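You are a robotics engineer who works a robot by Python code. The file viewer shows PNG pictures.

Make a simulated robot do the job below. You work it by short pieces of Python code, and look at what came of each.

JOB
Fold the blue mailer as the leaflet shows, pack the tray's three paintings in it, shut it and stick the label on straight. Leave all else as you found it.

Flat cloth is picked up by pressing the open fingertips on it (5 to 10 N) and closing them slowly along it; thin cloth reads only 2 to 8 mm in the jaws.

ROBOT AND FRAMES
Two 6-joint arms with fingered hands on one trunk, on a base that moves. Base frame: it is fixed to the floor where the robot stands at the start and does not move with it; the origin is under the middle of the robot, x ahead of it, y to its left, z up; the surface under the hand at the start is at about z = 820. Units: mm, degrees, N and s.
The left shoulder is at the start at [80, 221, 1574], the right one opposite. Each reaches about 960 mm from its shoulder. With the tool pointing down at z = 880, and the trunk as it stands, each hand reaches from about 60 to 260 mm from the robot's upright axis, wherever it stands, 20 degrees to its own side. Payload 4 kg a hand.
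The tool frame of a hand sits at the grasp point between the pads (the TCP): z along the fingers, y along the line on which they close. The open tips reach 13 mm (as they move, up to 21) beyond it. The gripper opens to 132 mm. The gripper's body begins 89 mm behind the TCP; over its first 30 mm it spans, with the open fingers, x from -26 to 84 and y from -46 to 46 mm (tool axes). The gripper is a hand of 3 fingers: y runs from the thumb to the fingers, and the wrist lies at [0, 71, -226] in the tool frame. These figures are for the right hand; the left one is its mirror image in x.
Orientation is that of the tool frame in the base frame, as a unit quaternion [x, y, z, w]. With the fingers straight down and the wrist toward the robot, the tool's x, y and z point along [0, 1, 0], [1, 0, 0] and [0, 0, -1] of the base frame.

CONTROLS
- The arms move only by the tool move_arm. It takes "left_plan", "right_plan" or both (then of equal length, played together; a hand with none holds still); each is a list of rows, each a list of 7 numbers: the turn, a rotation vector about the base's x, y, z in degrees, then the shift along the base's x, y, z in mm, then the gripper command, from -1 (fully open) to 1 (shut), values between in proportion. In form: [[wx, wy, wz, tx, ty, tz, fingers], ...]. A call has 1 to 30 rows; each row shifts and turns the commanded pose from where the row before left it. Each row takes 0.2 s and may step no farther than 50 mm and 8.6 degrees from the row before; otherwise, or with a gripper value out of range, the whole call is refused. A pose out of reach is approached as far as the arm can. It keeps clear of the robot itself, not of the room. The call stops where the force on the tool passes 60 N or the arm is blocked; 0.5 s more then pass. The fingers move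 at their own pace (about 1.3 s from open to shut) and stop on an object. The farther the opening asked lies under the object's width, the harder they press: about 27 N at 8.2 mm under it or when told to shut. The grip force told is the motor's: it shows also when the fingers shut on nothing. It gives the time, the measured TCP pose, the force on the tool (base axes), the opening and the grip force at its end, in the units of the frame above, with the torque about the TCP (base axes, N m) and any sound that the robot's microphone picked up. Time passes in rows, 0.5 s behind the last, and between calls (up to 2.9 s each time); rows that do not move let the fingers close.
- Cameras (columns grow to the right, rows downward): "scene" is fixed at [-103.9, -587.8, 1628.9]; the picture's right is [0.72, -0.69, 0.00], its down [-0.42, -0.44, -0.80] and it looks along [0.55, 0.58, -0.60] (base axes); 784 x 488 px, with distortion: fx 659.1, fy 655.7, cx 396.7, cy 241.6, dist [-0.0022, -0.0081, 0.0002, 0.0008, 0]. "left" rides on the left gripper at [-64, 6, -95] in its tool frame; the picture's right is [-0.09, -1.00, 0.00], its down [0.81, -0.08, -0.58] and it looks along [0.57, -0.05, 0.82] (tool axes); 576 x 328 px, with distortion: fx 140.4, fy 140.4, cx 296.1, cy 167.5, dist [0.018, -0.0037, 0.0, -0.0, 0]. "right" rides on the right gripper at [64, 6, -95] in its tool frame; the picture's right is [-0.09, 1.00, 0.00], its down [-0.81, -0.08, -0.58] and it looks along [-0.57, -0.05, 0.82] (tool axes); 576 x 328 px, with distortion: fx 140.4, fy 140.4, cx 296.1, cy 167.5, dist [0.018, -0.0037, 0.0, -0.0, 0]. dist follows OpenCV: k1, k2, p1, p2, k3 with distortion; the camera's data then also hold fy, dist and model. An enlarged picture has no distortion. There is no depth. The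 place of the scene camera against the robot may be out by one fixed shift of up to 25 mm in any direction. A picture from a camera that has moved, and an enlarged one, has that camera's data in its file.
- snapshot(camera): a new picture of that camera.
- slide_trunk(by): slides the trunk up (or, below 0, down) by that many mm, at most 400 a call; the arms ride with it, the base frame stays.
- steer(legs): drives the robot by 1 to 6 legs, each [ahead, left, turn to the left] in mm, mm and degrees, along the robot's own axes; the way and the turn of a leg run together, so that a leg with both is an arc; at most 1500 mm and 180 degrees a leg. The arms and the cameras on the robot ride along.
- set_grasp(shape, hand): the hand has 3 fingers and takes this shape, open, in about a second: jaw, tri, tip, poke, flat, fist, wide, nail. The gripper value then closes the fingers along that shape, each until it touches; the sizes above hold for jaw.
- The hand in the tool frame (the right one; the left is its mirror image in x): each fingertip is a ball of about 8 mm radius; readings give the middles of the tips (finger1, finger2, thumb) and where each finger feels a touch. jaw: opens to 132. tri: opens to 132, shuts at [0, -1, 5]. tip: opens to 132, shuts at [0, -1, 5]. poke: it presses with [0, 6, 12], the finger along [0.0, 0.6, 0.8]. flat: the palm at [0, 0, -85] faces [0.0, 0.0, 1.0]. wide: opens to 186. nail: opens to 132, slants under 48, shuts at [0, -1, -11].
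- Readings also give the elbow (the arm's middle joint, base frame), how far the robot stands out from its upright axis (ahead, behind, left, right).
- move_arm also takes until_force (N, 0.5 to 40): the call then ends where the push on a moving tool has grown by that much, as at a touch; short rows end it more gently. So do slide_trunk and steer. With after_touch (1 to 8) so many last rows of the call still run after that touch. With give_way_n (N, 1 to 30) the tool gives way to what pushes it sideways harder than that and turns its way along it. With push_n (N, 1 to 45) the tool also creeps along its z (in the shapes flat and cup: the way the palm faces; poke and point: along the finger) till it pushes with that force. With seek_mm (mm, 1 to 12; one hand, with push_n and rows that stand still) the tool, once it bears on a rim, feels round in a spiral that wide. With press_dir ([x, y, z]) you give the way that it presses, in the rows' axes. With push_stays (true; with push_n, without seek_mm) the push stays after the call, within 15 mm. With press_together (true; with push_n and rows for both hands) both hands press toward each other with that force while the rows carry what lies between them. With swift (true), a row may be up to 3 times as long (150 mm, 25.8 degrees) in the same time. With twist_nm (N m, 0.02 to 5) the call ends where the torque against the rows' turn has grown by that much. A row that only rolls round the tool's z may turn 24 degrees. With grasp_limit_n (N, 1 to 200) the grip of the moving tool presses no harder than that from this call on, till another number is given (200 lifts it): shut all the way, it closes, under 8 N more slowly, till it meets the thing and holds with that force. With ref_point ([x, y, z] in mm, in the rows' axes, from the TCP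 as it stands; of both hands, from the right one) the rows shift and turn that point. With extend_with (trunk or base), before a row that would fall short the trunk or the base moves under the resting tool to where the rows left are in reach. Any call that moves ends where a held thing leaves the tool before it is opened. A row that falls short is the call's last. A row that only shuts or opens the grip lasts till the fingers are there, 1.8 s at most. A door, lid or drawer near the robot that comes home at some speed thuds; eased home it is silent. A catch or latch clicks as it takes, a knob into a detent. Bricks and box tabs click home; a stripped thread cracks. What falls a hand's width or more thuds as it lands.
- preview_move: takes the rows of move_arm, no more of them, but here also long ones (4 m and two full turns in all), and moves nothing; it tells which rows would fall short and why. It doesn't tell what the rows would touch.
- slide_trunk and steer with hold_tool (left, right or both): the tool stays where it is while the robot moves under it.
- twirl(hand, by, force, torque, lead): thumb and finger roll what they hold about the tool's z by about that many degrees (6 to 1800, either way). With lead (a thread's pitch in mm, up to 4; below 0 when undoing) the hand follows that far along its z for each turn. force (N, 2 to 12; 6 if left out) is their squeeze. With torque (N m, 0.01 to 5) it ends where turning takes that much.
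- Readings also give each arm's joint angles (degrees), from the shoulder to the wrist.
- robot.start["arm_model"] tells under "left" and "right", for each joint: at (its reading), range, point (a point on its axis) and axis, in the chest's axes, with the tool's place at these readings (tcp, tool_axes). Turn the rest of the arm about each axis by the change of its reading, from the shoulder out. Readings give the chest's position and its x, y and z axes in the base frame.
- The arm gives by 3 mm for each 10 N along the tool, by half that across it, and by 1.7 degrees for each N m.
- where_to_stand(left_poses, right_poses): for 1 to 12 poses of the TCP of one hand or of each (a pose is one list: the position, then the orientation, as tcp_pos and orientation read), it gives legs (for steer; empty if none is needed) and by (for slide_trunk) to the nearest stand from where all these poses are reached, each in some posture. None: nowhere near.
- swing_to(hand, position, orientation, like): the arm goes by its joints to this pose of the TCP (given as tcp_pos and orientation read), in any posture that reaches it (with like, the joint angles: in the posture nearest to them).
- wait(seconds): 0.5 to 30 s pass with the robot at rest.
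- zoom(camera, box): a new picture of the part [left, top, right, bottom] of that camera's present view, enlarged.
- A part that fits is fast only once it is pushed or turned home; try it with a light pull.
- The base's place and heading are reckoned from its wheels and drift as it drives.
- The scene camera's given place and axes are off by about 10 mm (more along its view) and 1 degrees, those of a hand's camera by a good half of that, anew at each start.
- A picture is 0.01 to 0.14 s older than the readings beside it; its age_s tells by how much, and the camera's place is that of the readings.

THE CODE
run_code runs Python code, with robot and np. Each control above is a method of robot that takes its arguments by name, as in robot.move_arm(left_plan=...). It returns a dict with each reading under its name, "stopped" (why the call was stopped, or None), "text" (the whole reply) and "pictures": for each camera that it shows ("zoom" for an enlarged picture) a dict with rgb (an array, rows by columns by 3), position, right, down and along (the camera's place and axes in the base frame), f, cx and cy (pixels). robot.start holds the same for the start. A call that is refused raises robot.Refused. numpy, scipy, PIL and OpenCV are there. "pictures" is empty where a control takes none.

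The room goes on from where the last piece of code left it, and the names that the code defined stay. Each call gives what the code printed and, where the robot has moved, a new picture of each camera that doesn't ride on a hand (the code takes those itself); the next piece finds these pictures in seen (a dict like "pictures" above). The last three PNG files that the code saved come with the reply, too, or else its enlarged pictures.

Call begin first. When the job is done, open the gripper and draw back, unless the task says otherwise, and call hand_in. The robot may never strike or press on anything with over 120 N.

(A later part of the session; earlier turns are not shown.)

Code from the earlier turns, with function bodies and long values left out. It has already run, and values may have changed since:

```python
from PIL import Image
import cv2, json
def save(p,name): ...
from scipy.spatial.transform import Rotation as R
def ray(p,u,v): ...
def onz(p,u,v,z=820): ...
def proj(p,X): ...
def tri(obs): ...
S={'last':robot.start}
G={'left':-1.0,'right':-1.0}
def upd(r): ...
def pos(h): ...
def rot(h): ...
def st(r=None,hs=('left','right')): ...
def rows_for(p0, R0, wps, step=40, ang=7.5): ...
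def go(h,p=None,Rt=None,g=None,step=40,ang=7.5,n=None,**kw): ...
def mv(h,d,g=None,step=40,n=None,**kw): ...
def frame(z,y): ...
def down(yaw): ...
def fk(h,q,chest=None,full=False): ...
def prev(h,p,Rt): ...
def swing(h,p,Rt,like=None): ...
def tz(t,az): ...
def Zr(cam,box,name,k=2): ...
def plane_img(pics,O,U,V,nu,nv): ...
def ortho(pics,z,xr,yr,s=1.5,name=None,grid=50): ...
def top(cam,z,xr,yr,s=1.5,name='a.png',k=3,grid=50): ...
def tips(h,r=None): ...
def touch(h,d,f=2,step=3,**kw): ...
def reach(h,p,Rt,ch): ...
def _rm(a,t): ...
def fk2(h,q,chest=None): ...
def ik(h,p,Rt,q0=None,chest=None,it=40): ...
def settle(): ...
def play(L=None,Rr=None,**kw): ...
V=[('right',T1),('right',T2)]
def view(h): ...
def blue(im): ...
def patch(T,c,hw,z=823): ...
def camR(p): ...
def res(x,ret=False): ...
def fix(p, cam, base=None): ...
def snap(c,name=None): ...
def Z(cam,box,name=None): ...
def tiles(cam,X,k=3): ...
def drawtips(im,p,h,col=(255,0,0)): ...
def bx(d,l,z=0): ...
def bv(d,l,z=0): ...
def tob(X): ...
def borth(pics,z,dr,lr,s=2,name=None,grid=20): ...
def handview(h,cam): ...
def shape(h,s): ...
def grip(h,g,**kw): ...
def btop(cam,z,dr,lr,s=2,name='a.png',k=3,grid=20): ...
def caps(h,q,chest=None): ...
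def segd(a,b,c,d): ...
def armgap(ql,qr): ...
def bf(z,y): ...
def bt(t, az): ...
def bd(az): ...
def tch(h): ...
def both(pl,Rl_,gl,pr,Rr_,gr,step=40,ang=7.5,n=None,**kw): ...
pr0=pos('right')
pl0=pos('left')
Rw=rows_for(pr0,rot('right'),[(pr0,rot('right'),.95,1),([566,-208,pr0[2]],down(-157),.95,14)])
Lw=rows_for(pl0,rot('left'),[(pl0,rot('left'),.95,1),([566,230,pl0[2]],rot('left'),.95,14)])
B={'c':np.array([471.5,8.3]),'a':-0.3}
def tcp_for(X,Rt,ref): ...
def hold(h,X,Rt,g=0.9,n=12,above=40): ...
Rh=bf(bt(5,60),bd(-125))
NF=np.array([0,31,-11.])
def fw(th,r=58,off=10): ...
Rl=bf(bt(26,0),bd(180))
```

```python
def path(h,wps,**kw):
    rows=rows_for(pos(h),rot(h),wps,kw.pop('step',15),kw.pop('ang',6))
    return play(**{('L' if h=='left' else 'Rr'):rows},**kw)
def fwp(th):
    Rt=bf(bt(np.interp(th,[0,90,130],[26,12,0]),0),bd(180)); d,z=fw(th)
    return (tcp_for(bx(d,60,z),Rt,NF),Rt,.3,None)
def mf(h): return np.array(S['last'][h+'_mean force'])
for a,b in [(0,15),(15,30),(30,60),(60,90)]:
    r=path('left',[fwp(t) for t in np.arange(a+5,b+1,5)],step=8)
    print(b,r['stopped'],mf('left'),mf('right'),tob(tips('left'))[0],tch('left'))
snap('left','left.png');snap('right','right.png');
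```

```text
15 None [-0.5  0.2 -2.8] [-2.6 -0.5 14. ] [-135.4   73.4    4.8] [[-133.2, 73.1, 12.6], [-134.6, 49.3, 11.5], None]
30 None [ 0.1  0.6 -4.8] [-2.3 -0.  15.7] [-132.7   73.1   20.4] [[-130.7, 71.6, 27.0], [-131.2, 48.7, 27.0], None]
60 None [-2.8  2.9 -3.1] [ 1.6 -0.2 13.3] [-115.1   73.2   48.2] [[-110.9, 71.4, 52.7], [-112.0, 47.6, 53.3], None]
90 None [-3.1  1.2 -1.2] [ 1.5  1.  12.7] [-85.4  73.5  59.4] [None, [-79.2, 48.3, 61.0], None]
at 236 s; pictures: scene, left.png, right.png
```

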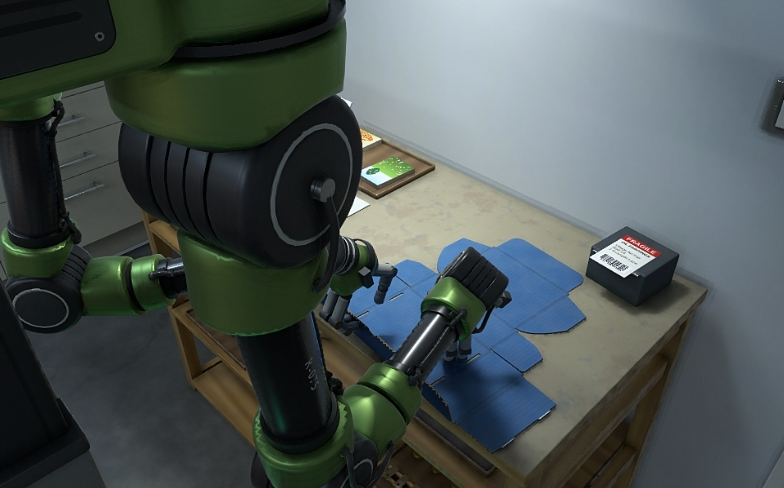

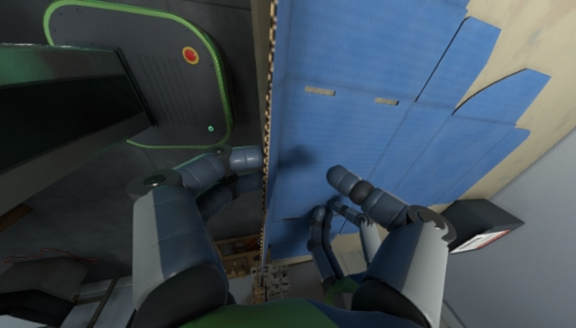

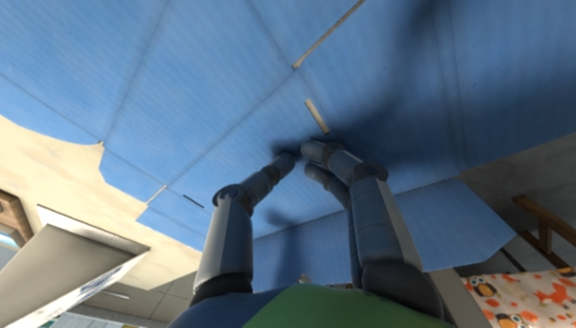

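```python
T=btop('left',3,(-100,200),(-150,270),2)
for a,b in [(90,75),(75,60),(60,45)]:
    r=path('left',[fwp(t) for t in np.arange(a-5,b-1,-5)],step=8)
    print(b,r['stopped'],mf('left'),mf('right'),tob(tips('left'))[0],tch('left'))
snap('left','left.png');
```

```text
75 None [-0.9  0.6 -0.7] [ 1.2  0.9 13. ] [-99.4  72.1  56.1] [None, [-93.8, 47.1, 59.2], None]
60 None [ 0.1 -0.2 -0.4] [ 0.7  0.3 14.2] [-115.8   73.    45.1] None
45 None [ 0.1 -0.2  0.1] [ 0.8  0.9 14. ] [-124.3   71.4   35.2] None
at 241 s; pictures: scene, a.png, left.png
```

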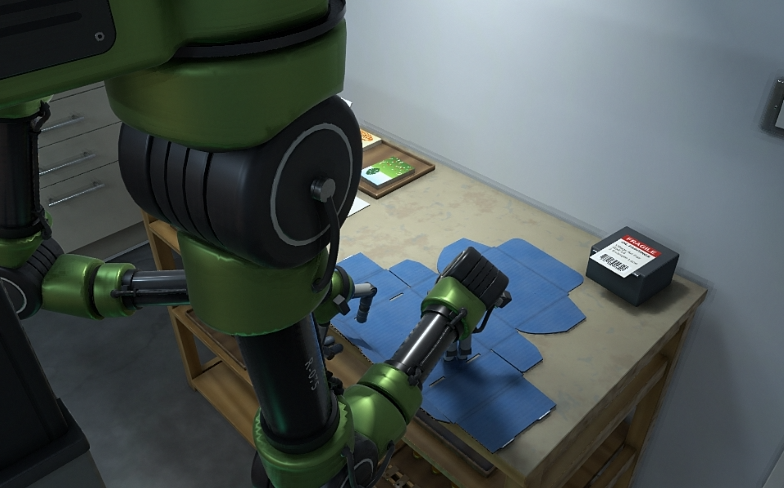

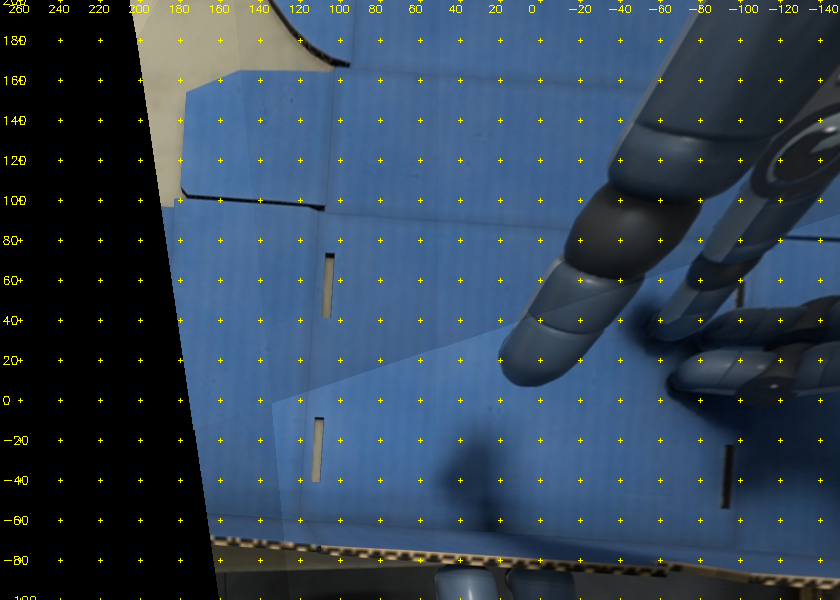

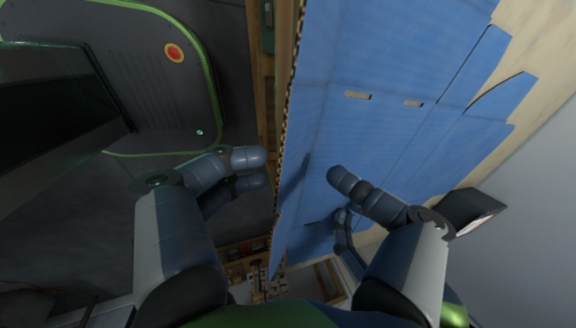

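```python
PAN={}
def addp(n,par,hp,ax,poly): PAN[n]=(par,np.array(hp,float),np.array(ax,float),np.array([[a,b,1.5] for a,b in poly],float))
addp('base',None,[0,0,0],[0,0,1],[(-77,-109),(-77,109),(77,109),(77,-109)])
addp('F','base',[-77,0,1.5],[0,1,0],[(-77,-106),(-148,-106),(-148,-10),(-138,0),(-148,10),(-148,106),(-77,106)])
addp('K','base',[77,0,1.5],[0,-1,0],[(77,-106),(148,-106),(148,106),(77,106)])
addp('Lid','K',[148,0,1.5],[0,-1,0],[(148,-97.5),(299.5,-97.5),(299.5,97.5),(148,97.5)])
addp('T','Lid',[299.5,0,1.5],[0,-1,0],[(299.5,-93),(345,-93),(359,-87),(364.5,-75),(364.5,75),(359,87),(345,93),(299.5,93)])
for s,c in((1,'L'),(-1,'R')):
    ax=[s,0,0]
    addp('F'+c,'F',[0,s*106,1.5],ax,[(-80,s*106),(-80,s*174),(-85,s*178.5),(-130,s*178.5),(-143,s*155),(-146,s*106)])
    addp('K'+c,'K',[0,s*106,1.5],ax,[(80,s*106),(80,s*174),(85,s*178.5),(130,s*178.5),(143,s*155),(146,s*106)])
    addp('D'+c,'Lid',[0,s*97.5,1.5],ax,[(151,s*97.5),(155,s*112),(166,s*127),(186,s*143),(214,s*159.5),(270,s*159.5),(292,s*97.5)])
    addp('S'+c,'base',[0,s*109,1.5],ax,[(-79,s*109),(-79,s*180.5),(79,s*180.5),(79,s*109)])
    addp('P'+c,'S'+c,[0,s*180.5,1.5],ax,[(-74.5,s*180.5),(-74.5,s*187),(74.5,s*187),(74.5,s*180.5)])
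    addp('I'+c,'P'+c,[0,s*187,1.5],ax,[(-74.5,s*187),(-71.5,s*256.5),(-54,s*256.5),(-52,s*260),(-30,s*260),(-28,s*256.5),(28,s*256.5),(30,s*260),(52,s*260),(54,s*256.5),(71.5,s*256.5),(74.5,s*187)])
ANG={n:0. for n in PAN}
def xf(n,P,A=None):
    A=A or ANG; P=np.array(P,float)
    while n!='base':
        par,hp,ax,_=PAN[n]; P=(P-hp)@_rm(ax,np.radians(A[n])).T+hp; n=par
    return P
def b2w(P):
    P=np.atleast_2d(P); return np.array([bx(*p) for p in P])
def line3(im,p,a,b,col):
    X=a+(b-a)*np.linspace(0,1,8)[:,None]; D=X-p['position']; ok=(D@p['along'])>0.35*np.linalg.norm(D,axis=1)
    uv=proj(p,X)
    for i in range(7):
        if ok[i] and ok[i+1] and np.abs(uv[i:i+2]).max()<5000: cv2.line(im,tuple(np.round(uv[i]*4).astype(int)),tuple(np.round(uv[i+1]*4).astype(int)),col,1,cv2.LINE_AA,2)
def overlay(p,name=None,only=None,sc=1):
    q=dict(p); im=np.ascontiguousarray(p['rgb']).copy()
    if sc!=1:
        im=cv2.resize(im,None,fx=sc,fy=sc,interpolation=cv2.INTER_CUBIC); q['f']=p['f']*sc; q['fy']=p.get('fy',p['f'])*sc; q['cx']=(p['cx']+.5)*sc-.5; q['cy']=(p['cy']+.5)*sc-.5
    for n in (only or PAN):
        W=b2w(xf(n,PAN[n][3]))
        for i in range(len(W)): line3(im,q,W[i],W[(i+1)%len(W)],(255,60,60))
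    if name: Image.fromarray(im).save(name)
    return im
def virt(cam,X,half=130,px=900,name=None,ov=False,only=None,k=None,asp=.75):
    # upright virtual picture centred on X, half-width 'half' mm at X
    p=snap(cam); o=p['position']; X=np.array(X,float); al=X-o; dist=np.linalg.norm(al); al/=dist
    up=np.array([0,0,1.]) if abs(al[2])<.9 else np.array([1.,0,0])
    ri=np.cross(al,up); ri/=np.linalg.norm(ri); dn=np.cross(al,ri); ny=int(px*asp); s=2*half/px
    pts=[X+ri*a*half+dn*b*half*asp for a in np.linspace(-1,1,5) for b in np.linspace(-1,1,5)]
    if k is None: k=float(np.clip(dist/s/p['f']*0.8,2,5))
    T=tiles(cam,pts,k)
    im=plane_img(T,X-ri*s*px/2-dn*s*ny/2,ri*s,dn*s,px,ny)
    v=dict(rgb=im,position=o,right=ri,down=dn,along=al,f=dist/s,cx=px/2,cy=ny/2,fixed=True)
    if name:
        if ov: overlay(v,name,only)
        else: save(v,name)
    return v
from scipy.ndimage import map_coordinates,gaussian_filter
def locate(cam,rng=25,arng=7,name='a.png',T=None):
    T=T or tiles(cam,[bx(d,l,3) for d in np.linspace(-80,80,4) for l in np.linspace(-125,125,5)],3)
    im=borth(T,3,(-120,120),(-160,160),2,None,0); b=gaussian_filter(blue(im),1)
    f=im.astype(np.float32); b=np.minimum(b,np.clip(f[...,2]/np.maximum(gaussian_filter(f[...,2],8),1),0,1)**2)
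    best=(-1,)
    cen=np.array([[[s1*d,s2*102] for d in np.linspace(28,54,6)] for s1 in(1,-1) for s2 in(1,-1)])
    def sc(dd,dl,da):
        a=np.radians(da); M=np.array([[np.cos(a),-np.sin(a)],[np.sin(a),np.cos(a)]])
        def val(P):
            Q=(P@M.T)[None]+np.stack([dd,dl],-1)[:,None,None,:]
            return map_coordinates(b,[(120-Q[...,0])*2,(160-Q[...,1])*2],order=1).mean(-1)
        ends=cen[:,[0,-1]].copy(); ends[:,0,0]-=np.sign(ends[:,0,0])*6.5; ends[:,1,0]+=np.sign(ends[:,1,0])*6.5
        v=np.clip(.6*np.minimum(val(cen+[0,4.5]),val(cen-[0,4.5]))+.4*val(ends)-val(cen),0,1)
        return v
    c=(0,0,0)
    for r_,ar,stp,ast in((rng,arng,1.5,.7),(2,1,.3,.15)):
        dd,dl=[g.ravel() for g in np.meshgrid(np.arange(-r_,r_+.1,stp)+c[0],np.arange(-r_,r_+.1,stp)+c[1])]
        best=(-1,)
        for da in np.arange(-ar,ar+.01,ast)+c[2]:
            v=sc(dd,dl,da); s=v.sum(1); i=s.argmax()
            if s[i]>best[0]: best=(s[i],dd[i],dl[i],da,v[i])
        c=best[1:4]
    B['c']=bx(c[0],c[1])[:2]; B['a']+=c[2]; print('B',B,'shift',np.array(c),'scores',np.round(best[4],2).tolist())
    if name: borth(T,3,(-120,120),(-160,160),2.5,name,20)
    return T
r=go('left',pos('left')+[-15,0,0]); r=go('left',bx(-60,110,130),down(-160),step=25)
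T=locate('left')
ANG['F']=58
v=virt('left',bx(-60,0,30),150,name='b.png',ov=True)
```

```text
B {'c': array([478.7,  12.5]), 'a': np.float64(-4.449999999999998)} shift [ 7.2  4.2 -4.1] scores [0.9900000095367432, 0.4699999988079071, 1.0, 0.36000001430511475]
at 245 s; pictures: scene, a.png, b.png
```

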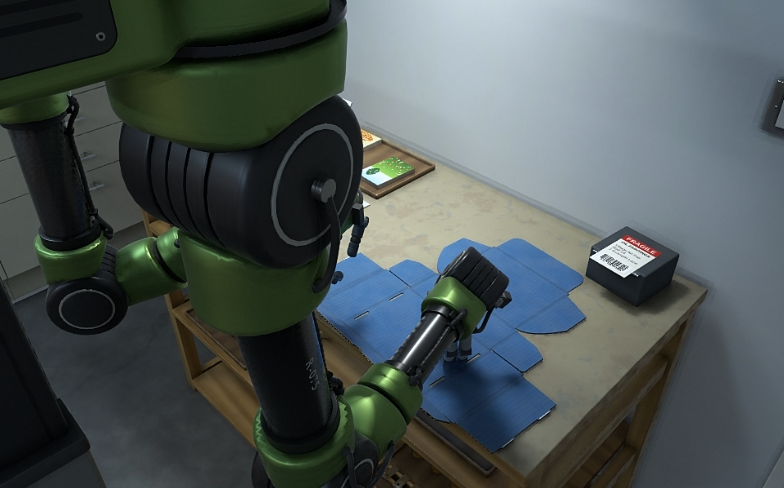

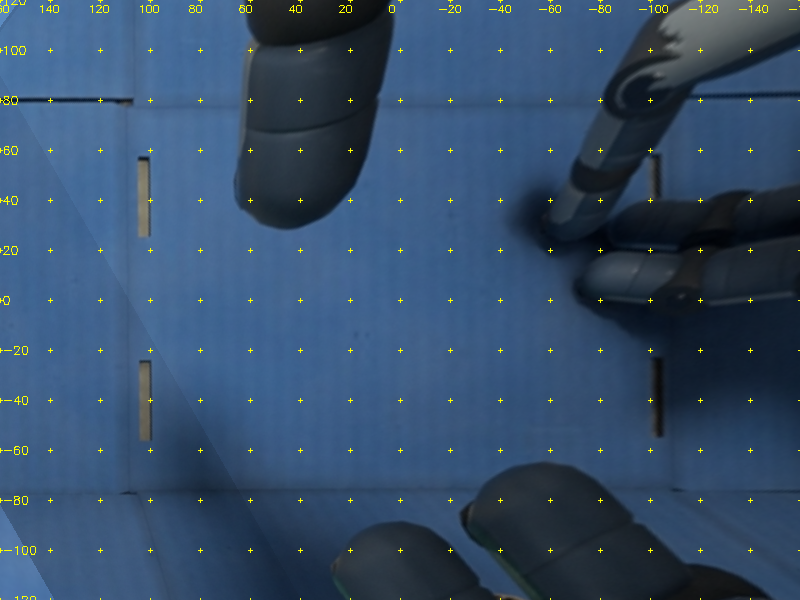

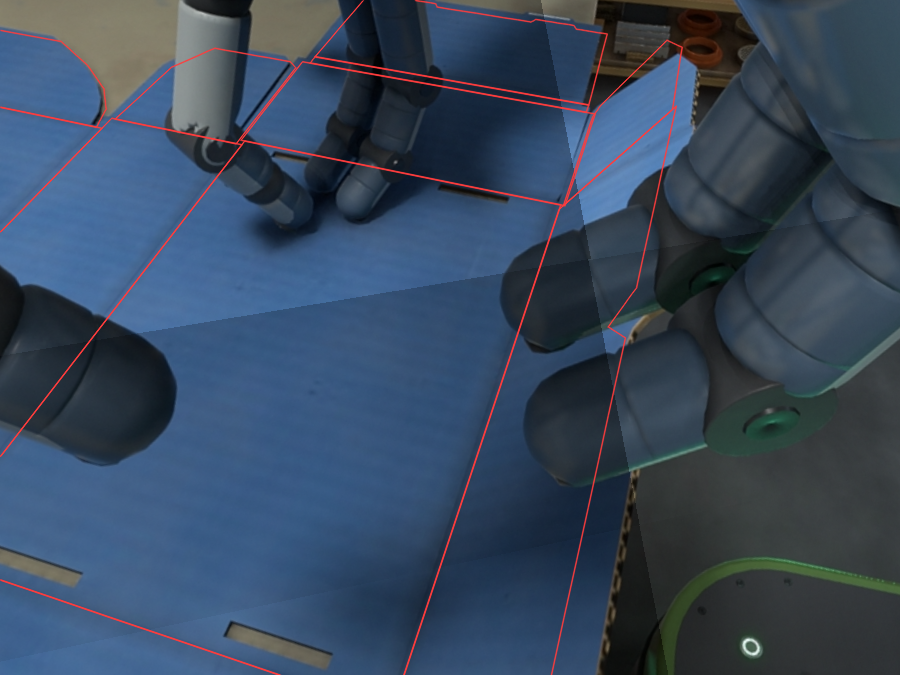

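```python
def fitang(v,n,uv,edge,joint=None,rng=(-20,200),setit=True):
    # edge: two flat (d,l) points on panel n; find the joint angle putting pixel uv on that edge
    joint=joint or n; o,d=ray(v,*uv); o=tob(o); d=tob(d+np.r_[B['c'],820]); best=[]
    for a in np.arange(*rng,.5):
        A=dict(ANG); A[joint]=a; E=xf(n,[[*e,1.5] for e in edge],A); X=E[0]+(E[-1]-E[0])*np.linspace(0,1,120)[:,None]
        best.append((np.linalg.norm(np.cross(X-o,d),axis=1).min(),a))
    b=np.array(best); m=[(round(b[i,0],1),b[i,1]) for i in range(1,len(b)-1) if b[i,0]<=b[i-1,0] and b[i,0]<b[i+1,0] and b[i,0]<6]
    m.sort(key=lambda t:abs(t[1]-ANG[joint])); print(joint,[(float(a),float(c)) for a,c in m[:3]])
    if m and setit: ANG[joint]=m[0][1]
fitang(v,'F',(618,580),[(-148,-106),(-148,106)])
fitang(v,'FR',(697,70),[(-130,-178.5)],'F')
```

```text
F [(0.6, 47.5)]
F [(2.1, 36.5)]
at 245 s; pictures: none, as the robot has not moved
```

```python
mv('right',[0,0,25])
Rh=bf(bt(0,0),bd(-100))
print(ik('right',bx(20,-45,18),Rh))
hold('right',bx(20,-45,0),Rh,g=-0.25,n=16)
def fwp(th,l=75):
    Rt=bf(bt(np.interp(th,[0,90,130],[26,18,8]),0),bd(180)); d,z=fw(th,r=60)
    return (tcp_for(bx(d,l,z),Rt,NF),Rt,.3,None)
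p,Rt,_,_=fwp(35); go('left',p+bv(-5,0,70),Rt); go('left',p,Rt,step=20)
print(armgap(ik('left',*fwp(125)[:2])[0],S['last']['right_joint angles']))
for a,b in [(35,70),(70,100),(100,125)]:
    r=path('left',[fwp(t) for t in np.arange(a+5,b+1,5)],step=8)
    print(b,r['stopped'],mf('left'),mf('right'),tob(tips('left'))[0],tch('left'))
snap('left','left.png');snap('right','right.png');
```

```text
(array([-16.5,   5.3,   0. ,  92.9,  34.4, -77.5, 119.6]), 0.0004647167469822614)
hold [ 19.7 -41.6  16.3] [-5.5, -0.8, 17.2] [[20.5, -95.4, 2.9], [-1.6, -91.4, 2.6], [26.8, 13.1, 3.0]]
(37, 'palm', 'palm')
70 None [-1.9  0.2 -1.7] [-1.   2.2 17.5] [-110.2   87.4   54.6] [[-103.8, 87.5, 57.9], [-102.2, 64.1, 57.3], None]
100 None [-3.5  1.6 -0.7] [-1.1 -1.6 16.9] [-77.2  86.7  62. ] [[-70.9, 86.6, 60.9], [-70.6, 62.5, 61.2], None]
125 None [-4.2  1.   1. ] [-0.4 -1.1 16. ] [-49.1  87.   56.7] [[-43.3, 85.1, 48.1], [-45.0, 63.0, 48.4], None]
at 264 s; pictures: scene, left.png, right.png
```

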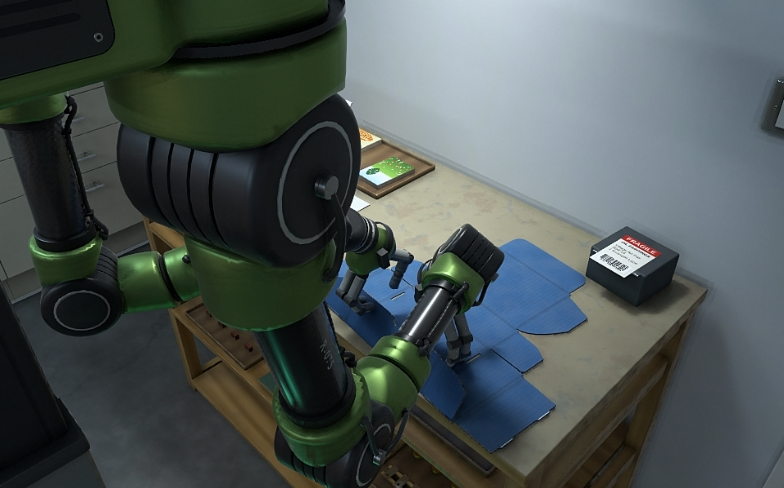

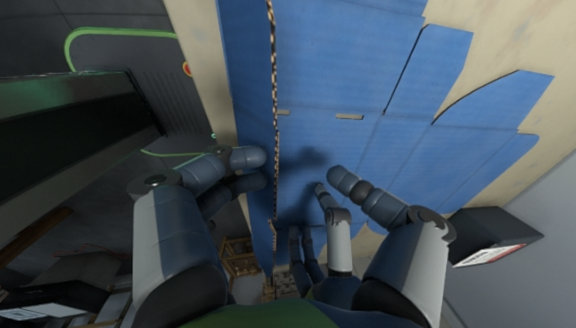

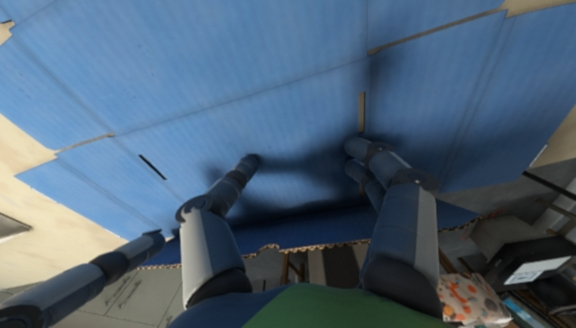

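```python
T=locate('left',name=None,rng=12,arng=4)
ANG['F']=125
v1=virt('left',bx(-50,60,30),110,name='a.png',ov=True,only=['F','FL','base'])
r=path('left',[fwp(t) for t in np.arange(120,64,-5)],step=8)
ANG['F']=90
v2=virt('left',bx(-70,60,40),110,name='b.png',ov=True,only=['F','FL','base'])
```

```text
B {'c': array([484.6,  13. ]), 'a': np.float64(-5.4499999999999975)} shift [ 5.8  1.  -1. ] scores [0.9599999785423279, 0.5299999713897705, 0.5099999904632568, 0.05999999865889549]
at 268 s; pictures: scene, a.png, b.png
```

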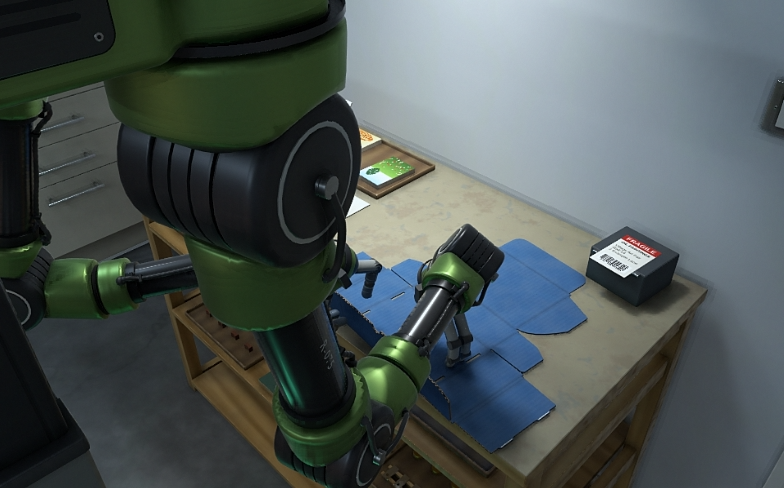

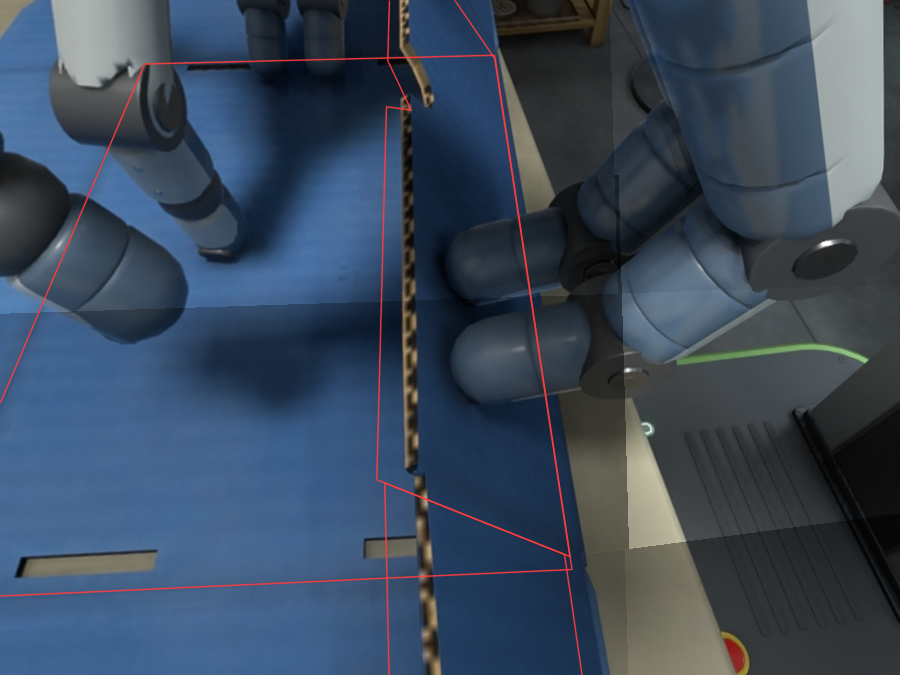

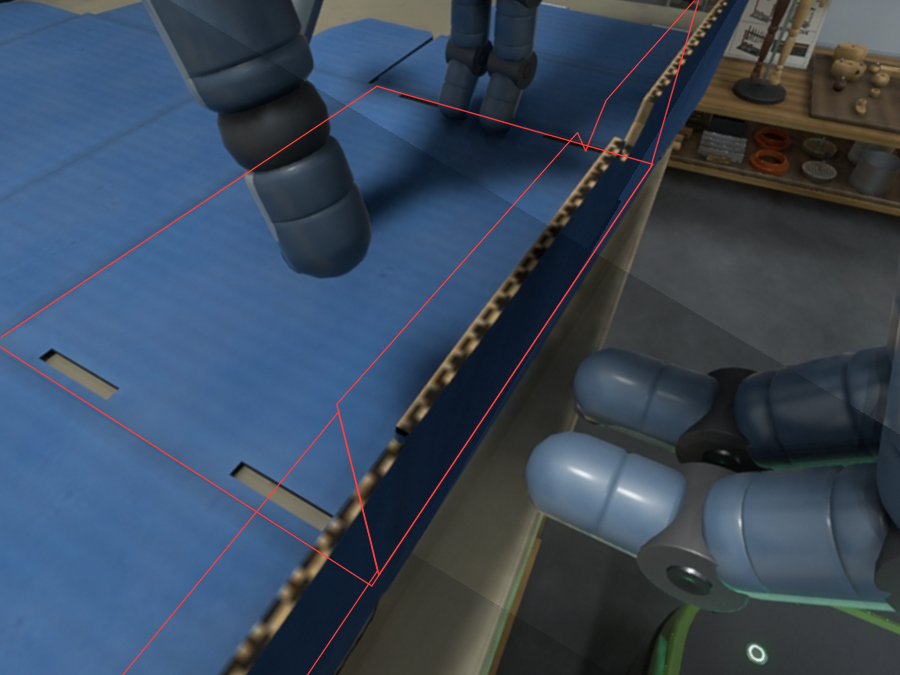

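```python
ANG['F']=125; fitang(v1,'F',(411,400),[(-148,-106),(-148,106)])
ANG['F']=80; fitang(v2,'F',(470,343),[(-148,-106),(-148,106)])
T=locate('left',name=None,rng=12,arng=4)
fitang(v2,'F',(470,343),[(-148,-106),(-148,106)])
p=Z('scene',[490,220,690,345],'a.png')
```

```text
F [(0.5, 119.5)]
F [(0.6, 81.0)]
B {'c': array([483.6,  14.1]), 'a': np.float64(-4.799999999999996)} shift [-1.1  1.   0.7] scores [1.0, 0.0, 0.800000011920929, 0.0]
F [(0.4, 82.5)]
at 268 s; pictures: a.png
```

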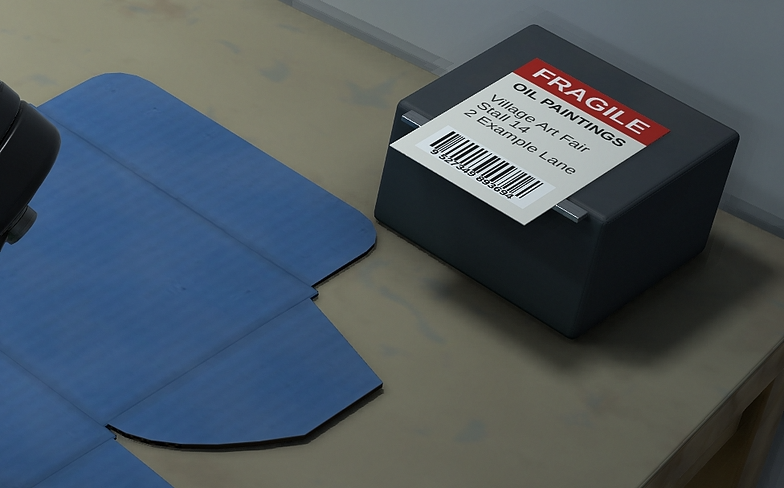

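```python
r=path('left',[fwp(t) for t in np.arange(70,131,5)],step=8)
print(mf('left'),mf('right'),tob(tips('left'))[0],tch('left'))
T=locate('left',name=None,rng=8,arng=3)
ANG['F']=128
v1=virt('left',bx(-50,60,30),110,name='a.png',ov=True,only=['F','FL','base'])
r=path('left',[fwp(t) for t in np.arange(125,69,-5)],step=8)
ANG['F']=90
T=locate('left',name=None,rng=8,arng=3)
v2=virt('left',bx(-70,60,40),110,name='b.png',ov=True,only=['F','FL','base'])
```

```text
[-4.5 -0.1  1.3] [-0.3 -0.8 15.9] [-46.7  86.7  53.2] [[-41.8, 87.1, 45.2], [-41.6, 63.6, 45.8], None]
B {'c': array([484.7,  14.2]), 'a': np.float64(-5.849999999999996)} shift [ 1.1  0.2 -1. ] scores [0.9399999976158142, 0.1899999976158142, 0.25999999046325684, 0.0]
B {'c': array([485.3,  15. ]), 'a': np.float64(-4.999999999999995)} shift [0.5 0.8 0.9] scores [0.9900000095367432, 0.6100000143051147, 0.5, 0.0]
at 275 s; pictures: scene, a.png, b.png
```

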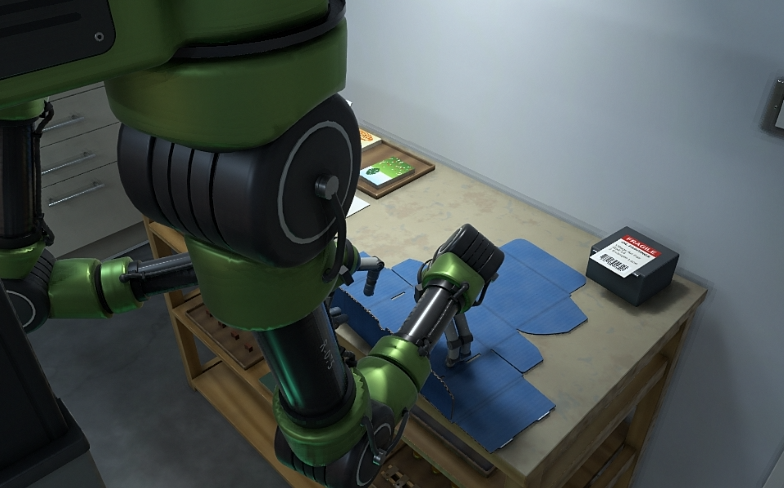

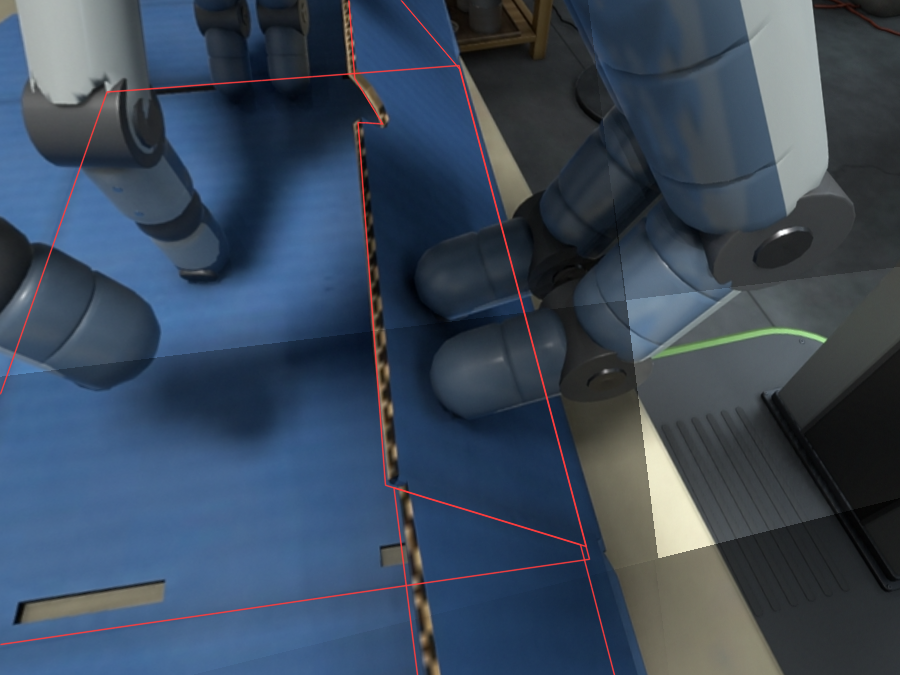

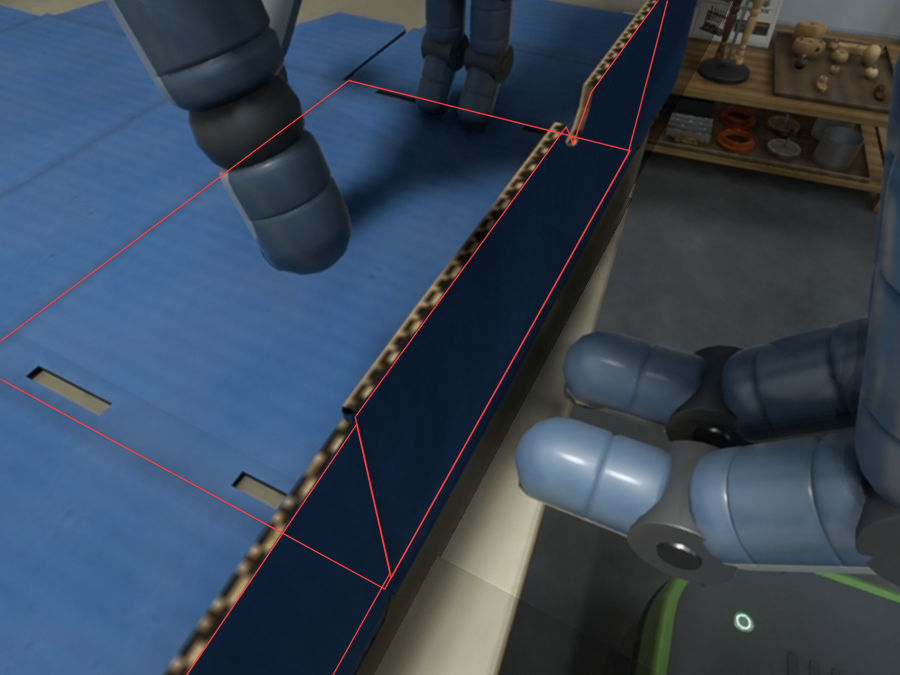

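```python
ANG['F']=92
pz=p
p0=V[0][1][0]; pf=fix(p0,'right')
LB=[]
for (u,v),X in [((389,146),[881.3,-128.1,822]),((524,225),[873.8,-226.9,822])]:
    uv=proj(p0,X)[0]; P,e=tri([(pz,u,v),(pf,*uv)]); print(P,e); LB.append(P)
zl=(LB[0][2]+LB[1][2])/2
print([onz(pz,*uv,zl) for uv in [(670,131),(531,58)]],[onz(pz,*uv,820) for uv in [(376,217),(573,338),(703,253)]])
print('table right edge',onz(pz,638,487,820),onz(pz,783,346,820))
go('left',pos('left')+[-10,0,0]); both(pos('left')+[0,0,75],None,None,pos('right')+[0,0,110],None,None)
shape('left','jaw')
T=top('right',820,[350,900],[-330,-100],1.5,'a.png')
```

```text
[ 805.8 -113.2  895.9] [0.3, 0.3]
[ 799.  -189.4  896.9] [0.5, 0.5]
[array([ 912.5, -198.6,  896.4]), array([ 917.5, -120.9,  896.4])] [array([844.6, -94.7, 820. ]), array([ 835. , -210.8,  820. ]), array([ 938.4, -221.5,  820. ])]
table right edge [ 767.2 -282.9  820. ] [ 902.4 -281.7  820. ]
at 280 s; pictures: scene, a.png
```

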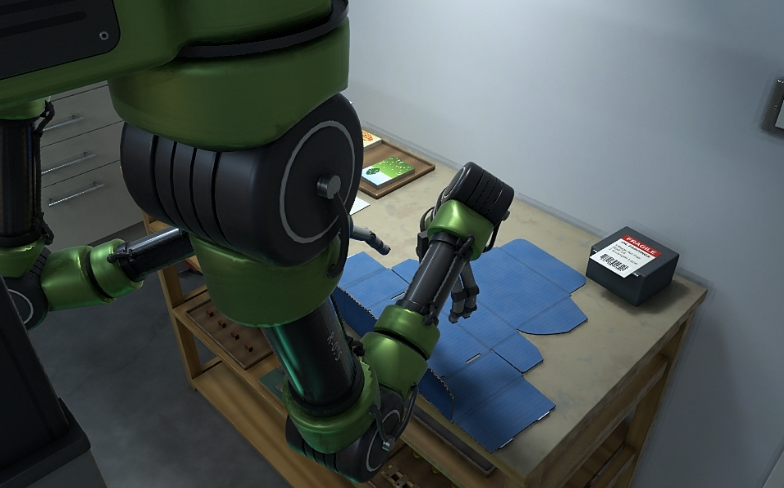

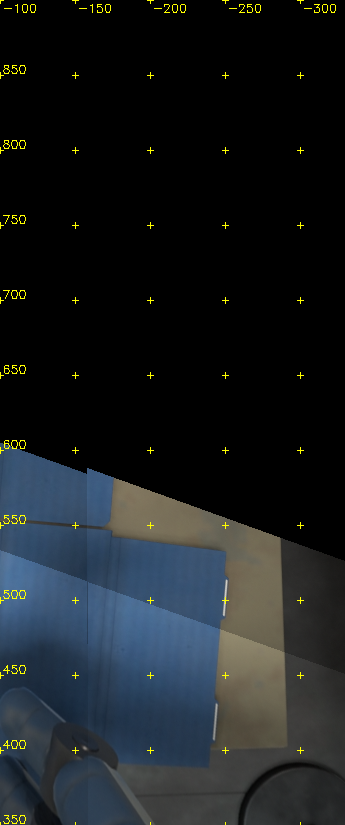

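```python
B0=dict(B)
print(ik('left',bx(-76,60,62),bf(bt(0,0),bd(180))))
B={'c':np.array([432.,-160]),'a':0}
ql,e=ik('left',bx(-76,60,62),bf(bt(0,0),bd(180))); print(ql,e)
qh,e=ik('left',bx(30,0,16),bf(bt(10,-30),bd(150)),ql); print('hold',qh,e)
def lidpose(th,ph,l=-135,r=153,off=10,tilt=35):
    t=np.radians(th); d=77+r*np.cos(t)+off*np.sin(t); z=1.5+r*np.sin(t)-off*np.cos(t)
    p=np.radians(ph); n=np.array([-np.sin(p),0,np.cos(p)]); tl=np.radians(tilt)
    Rt=bf(-n*np.cos(tl)+np.array([0,1,0])*np.sin(tl),[0,-1,0])
    return tcp_for(bx(d,l,z),Rt,NF),Rt
q=S['last']['right_joint angles']
for th,ph in [(0,0),(30,20),(60,40),(90,60),(120,80),(140,100)]:
    q,e=ik('right',*lidpose(th,ph),q); print(th,q,round(e,1),armgap(qh,q))
B=dict(B0)
```

```text
(array([ -26.4,  -12.1,    0. ,  118.4,  -14.5,  -68.9, -158. ]), 0.0020925189365679927)
[ -57.     0.6    0.   105.7  -32.8  -83.1 -125.8] 0.0012259501605144008
hold [ -48.3    8.3    0.    86.1  -18.9  -47.5 -154.9] 0.0002514024345336675
0 [ 21.1  46.9   0.   13.8  65.5 -94.3  53.9] 68.0 (143, 'wrist', 'upper')
30 [  23.9   32.5    0.    48.    72.4 -105.4   55.2] 0.0 (105, 'wrist', 'upper')
60 [  28.7   14.7    0.    81.    79.8 -109.7   51.1] 0.0 (112, 'wrist', 'upper')
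90 [  36.6    0.3    0.    96.5   84.8 -114.1   33.4] 0.0 (102, 'palm', 'palm')
120 [  47.5   -9.8    0.    96.    84.4 -115.     3.5] 44.3 (120, 'palm', 'palm')
140 [  54.8   -9.8    0.    81.3   78.  -115.   -31.4] 80.3 (151, 'palm', 'palm')
at 280 s; pictures: none, as the robot has not moved
```

```python
B={'c':np.array([432.,-160]),'a':0}
def lidpose(th,ph,l=-143,r=158,off=10,tilt=28,az=-112):
    t=np.radians(th); d=77+r*np.cos(t)+off*np.sin(t); z=1.5+r*np.sin(t)-off*np.cos(t)
    R0=bf(bt(tilt,az+180),bd(az)); Rt=R.from_rotvec(bv(0,-1)*ph,degrees=True)*R0
    return tcp_for(bx(d,l,z),Rt,NF),Rt
for cz in (1420,1370):
  ch=[3.7,0,cz]; q=S['last']['right_joint angles']
  print(ik('left',bx(30,0,16),bf(bt(10,-30),bd(150)),ql,ch))
  for th,ph in [(0,0),(30,20),(60,40),(85,55)]:
    q,e=ik('right',*lidpose(th,ph),q,ch); print(cz,th,q,round(e,1),fk2('right',q,ch)[2][3])
B=dict(B0)
```

```text
(array([ -48.4,    8.1,    0. ,   86.7,  -18.9,  -48. , -154.9]), 0.00023319126286344807)
1420 0 [ 21.1  46.9   0.   12.1  71.3 -77.8  61.1] 1.8 [ 358.8 -329.7 1191.9]
1420 30 [ 24.   20.8   0.   67.4  76.5 -85.8  70.2] 0.0 [ 233.3 -290.5 1083.2]
1420 60 [ 29.3   6.3   0.   90.   86.2 -89.2  59.7] 0.0 [ 147.9 -260.4 1051.6]
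1420 85 [ 36.1  -4.6   0.   99.4  94.4 -95.2  45.7] 0.0 [  85.6 -226.4 1043.3]
(array([ -48.4,    8.5,    0. ,   94.6,  -16.9,  -55.8, -158.1]), 0.024894941151269404)
1370 0 [ 21.1  35.2   0.   43.5  68.5 -85.   79.9] 0.0 [ 309.9 -311.  1086. ]
1370 30 [ 24.   20.2   0.   76.6  76.1 -87.9  78.6] 0.0 [ 230.3 -289.1 1031.5]
1370 60 [ 29.3   6.8   0.   97.6  86.1 -89.8  67.9] 0.0 [ 151.  -262.1 1002.3]
1370 85 [ 36.1  -4.3   0.  107.4  95.1 -94.5  54. ] 0.0 [  87.5 -227.8  993.3]
at 280 s; pictures: none, as the robot has not moved
```

```python
go('right',[520,-330,950],frame(tz(15,70),bd(-115)),g=0.3)
Rg=bf(bt(0,0),bd(180))
go('left',bx(-76,60,115),Rg,g=0.4); go('left',bx(-76,60,60),Rg,step=15)
r=grip('left',1,grasp_limit_n=15); st(None,['left']); print(tch('left'))
def Bframe(Bq):
    return np.r_[Bq['c'],820],R.from_euler('z',Bq['a'],degrees=True)
def drag(h,goals,dz=0,step=12,ang=2,**kw):
    c0,R0=Bframe(B); pl=R0.inv().apply(pos(h)-c0); Rl_=R0.inv()*rot(h); wps=[]
    for x,y,a in goals:
        c1,R1=Bframe({'c':np.array([x,y]),'a':a}); wps.append((c1+R1.apply(pl)+[0,0,dz],R1*Rl_,G[h],None))
    r=path(h,wps,step=step,ang=ang,**kw)
    B['c']=np.array(goals[-1][:2],float); B['a']=goals[-1][2]; return r
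r=drag('left',[(455,12,-1),(434,-30,0),(434,-90,0)],dz=1); st(r,['left'])
T=locate('left')
```

```text
left [414.8  80.9 879.5] y [-1.0, 0.08, 0.0] z [-0.0, 0.0, -1.0] F [-0.4, -0.2, 0.3] w 0.0 g 15.0 J [-27.0, -12.4, 0.0, 118.6, -15.2, -69.2, -157.3]
t 290.2 stopped None []
[[-77.8, 70.9, 53.5], [-77.0, 47.8, 54.4], [-74.3, 59.3, 55.7]]
left [356.8 -31.2 880.9] y [-1.0, 0.01, 0.0] z [-0.0, 0.0, -1.0] F [0.8, 0.1, -0.1] w 0.0 g 14.7 J [-50.5, -7.8, 0.0, 114.7, -30.1, -80.5, -131.7]
t 293.4 stopped None ["left joints allow a turn about the tool's z of: [30.0, -50.0]"]
B {'c': array([438.2, -90.6]), 'a': np.float64(0.7500000000000022)} shift [ 4.2 -0.6  0.8] scores [0.9900000095367432, 0.20000000298023224, 0.800000011920929, 0.6899999976158142]
at 294 s; pictures: scene, a.png
```

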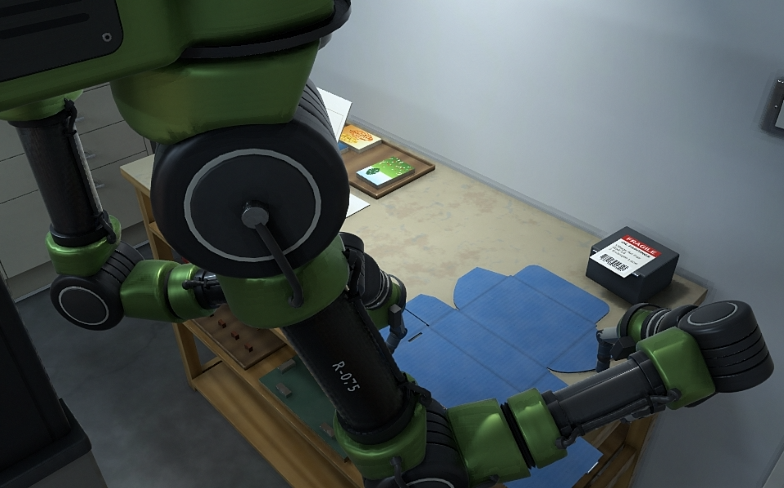

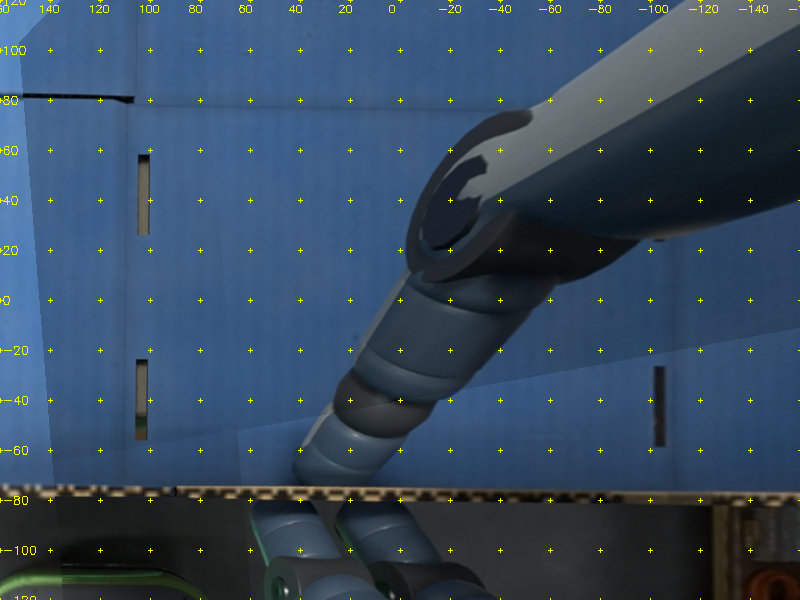

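```python
r=drag('left',[(432,-162,0)]); st(r,['left'])
grip('left',0.4)
go('left',pos('left')+[0,0,60],step=20)
T=locate('left',name=None)
r=upd(robot.slide_trunk(by=-45,hold_tool='both')); settle(); print(S['last']['chest position'])
Rh=bf(bt(8,-30),bd(-160))
print(ik('left',bx(10,-10,16),Rh))
go('left',bx(10,-10,110),Rh,g=0.1)
hold('left',bx(10,-10,0),Rh,g=0.1,n=14)
st()
snap('left','left.png');
```

```text
left [ 352.2 -102.6  883.5] y [-1.0, 0.02, 0.01] z [-0.01, 0.01, -1.0] F [0.7, -0.1, 0.0] w 0.0 g 14.6 J [-57.9, 0.5, 0.0, 106.2, -32.8, -83.8, -126.3]
t 295.6 stopped None ["left joints allow a turn about the tool's z of: [40.0, -50.0]"]
B {'c': array([ 430.8, -163.5]), 'a': np.float64(-0.39999999999999813)} shift [-1.2 -1.5 -0.4] scores [0.9800000190734863, 0.5699999928474426, 0.9700000286102295, 0.949999988079071]
[2.2, -0.6, 1377.5]
(array([ -56.1,   16.1,    0. ,   84.4,  -42.1,  -83.3, -103.2]), 0.017196010367941158)
hold [ 10.  -12.3  22.2] [-1.7, 1.7, 16.1] [[-29.2, -11.8, 3.9], None, None]
left [ 440.7 -175.9  842.2] y [-0.93, -0.35, -0.07] z [0.1, -0.07, -0.99] F [-1.7, 1.7, 16.1] w 58.7 g 0.0 J [-56.3, 16.6, 0.0, 84.9, -41.6, -84.8, -103.7]
right [ 516.4 -331.3  949.4] y [-0.41, -0.87, -0.26] z [0.09, 0.24, -0.97] F [0.7, 0.7, -0.6] w 45.2 g 0.1 J [30.4, 13.8, 0.0, 104.2, 60.0, -110.2, 111.8]
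t 309.3 stopped None ["left joints allow a turn about the tool's z of: [60.0, -50.0]"]
at 309 s; pictures: scene, left.png
```

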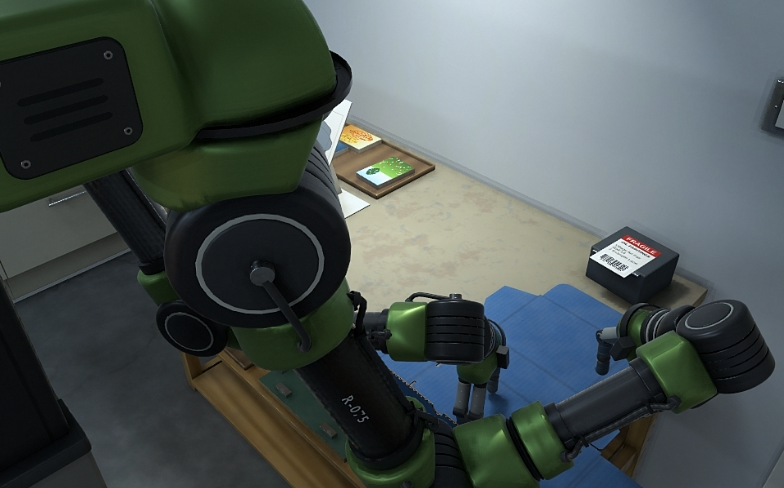

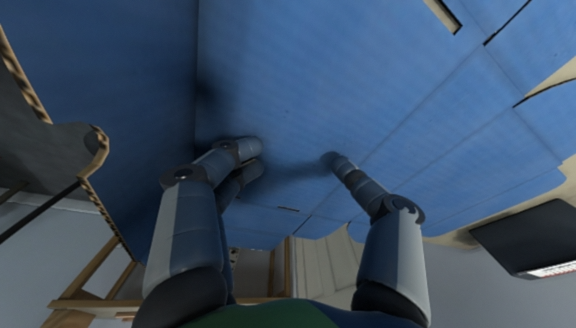

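```python
mv('left',[0,0,25])
Rh=bf(bt(0,0),bd(-145))
print(ik('left',bx(28,-15,16),Rh),ik('left',bx(28,-15,45),Rh))
hold('left',bx(28,-15,0),Rh,g=0.1,n=14)
shape('right','nail')
p,Rt=lidpose(0,0,l=-182,r=150,off=13)
go('right',p+[0,0,70],Rt,g=.3); go('right',p,Rt,step=20,until_force=3)
print(tob(tips('right')))
p,Rt=lidpose(0,0,l=-143,r=160,off=13)
r=go('right',p,Rt,step=8,until_force=3); st(r); print(tob(tips('right')),tch('right'))
snap('right','right.png');snap('left','left.png');
```

```text
(array([-53.6,  26.1,   0. ,  71. , -40. , -94.2, -95.9]), 0.0010245021651047693) (array([-53.6,  26.3,   0. ,  75.4, -40.3, -97.8, -98.9]), 0.0006175769392335192)
hold [ 27.3 -17.3  17.3] [-2.2, 1.3, 15.6] [[-11.4, -28.5, 2.4], [2.0, -48.0, 3.3], [61.5, 7.2, 3.6]]
[[ 238.6 -190.4  -10.2]
 [ 215.7 -181.1  -10.1]
 [ 248.2 -133.6   19.5]]
left [ 457.6 -181.3  837.1] y [-0.82, -0.57, 0.0] z [0.0, -0.0, -1.0] F [-1.1, 2.6, 14.4] w 59.9 g 0.1 J [-54.2, 26.2, 0.0, 71.2, -40.2, -94.5, -95.5]
right [ 679.4 -277.   813. ] y [-0.33, -0.82, -0.47] z [0.17, 0.44, -0.88] F [-0.2, 0.4, 0.5] w 46.3 g 0.0 J [21.7, 36.5, 0.0, 39.7, 68.6, -84.8, 77.7]
t 327.4 stopped None ["right joints allow a turn about the tool's z of: [70.0, -20.0]"]
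[[ 249.  -146.6  -11.8]
 [ 226.1 -137.5  -11.4]
 [ 258.3  -90.    18.2]] None
at 328 s; pictures: scene, right.png, left.png
```

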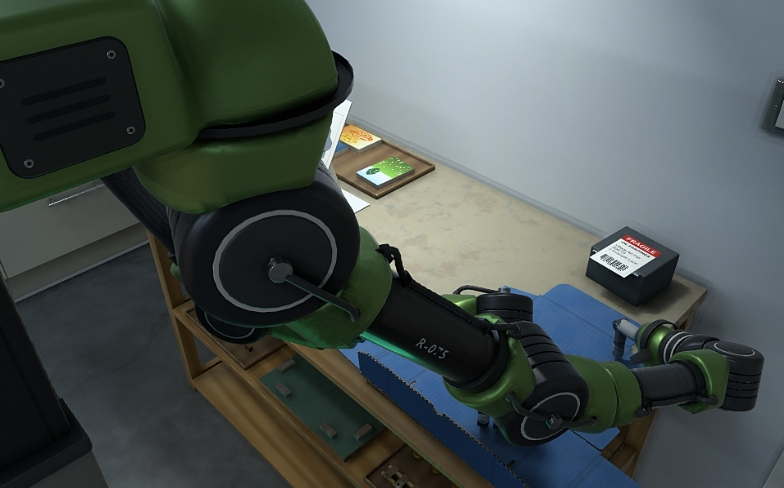

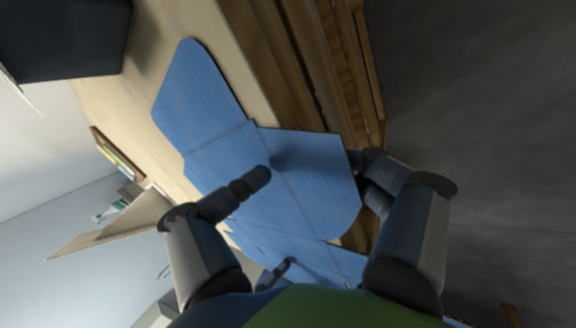

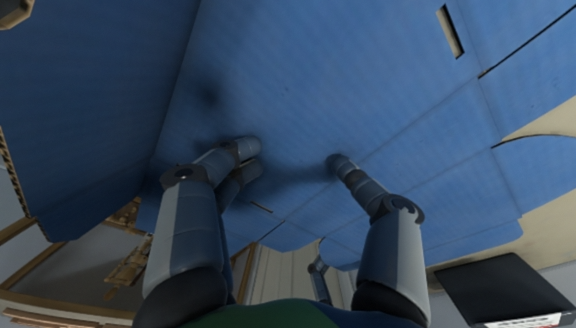

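```python
def lp(th):
    p,Rt=lidpose(th,th*0.65,l=np.interp(th,[0,8,15],[-143,-141,-132]),r=160,off=10); return (p,Rt,.3,None)
for a,b in [(0,15),(15,35)]:
    r=path('right',[lp(t) for t in np.arange(a+5,b+1,5)],step=10)
    print(b,r['stopped'],mf('right'),mf('left'),tob(tips('right'))[0],tch('right'))
snap('right','right.png');snap('left','left.png');
```

```text
15 None [ 0.2 -2.6 -1.4] [-0.9  2.  13.9] [ 244.9 -136.    35.5] [None, [210.7, -151.9, 43.5], None]
35 None [ 0.9  0.1 -1.9] [-0.2  2.5 13.9] [ 223.  -136.9   89.4] [None, [199.1, -126.0, 85.3], None]
at 333 s; pictures: scene, right.png, left.png
```

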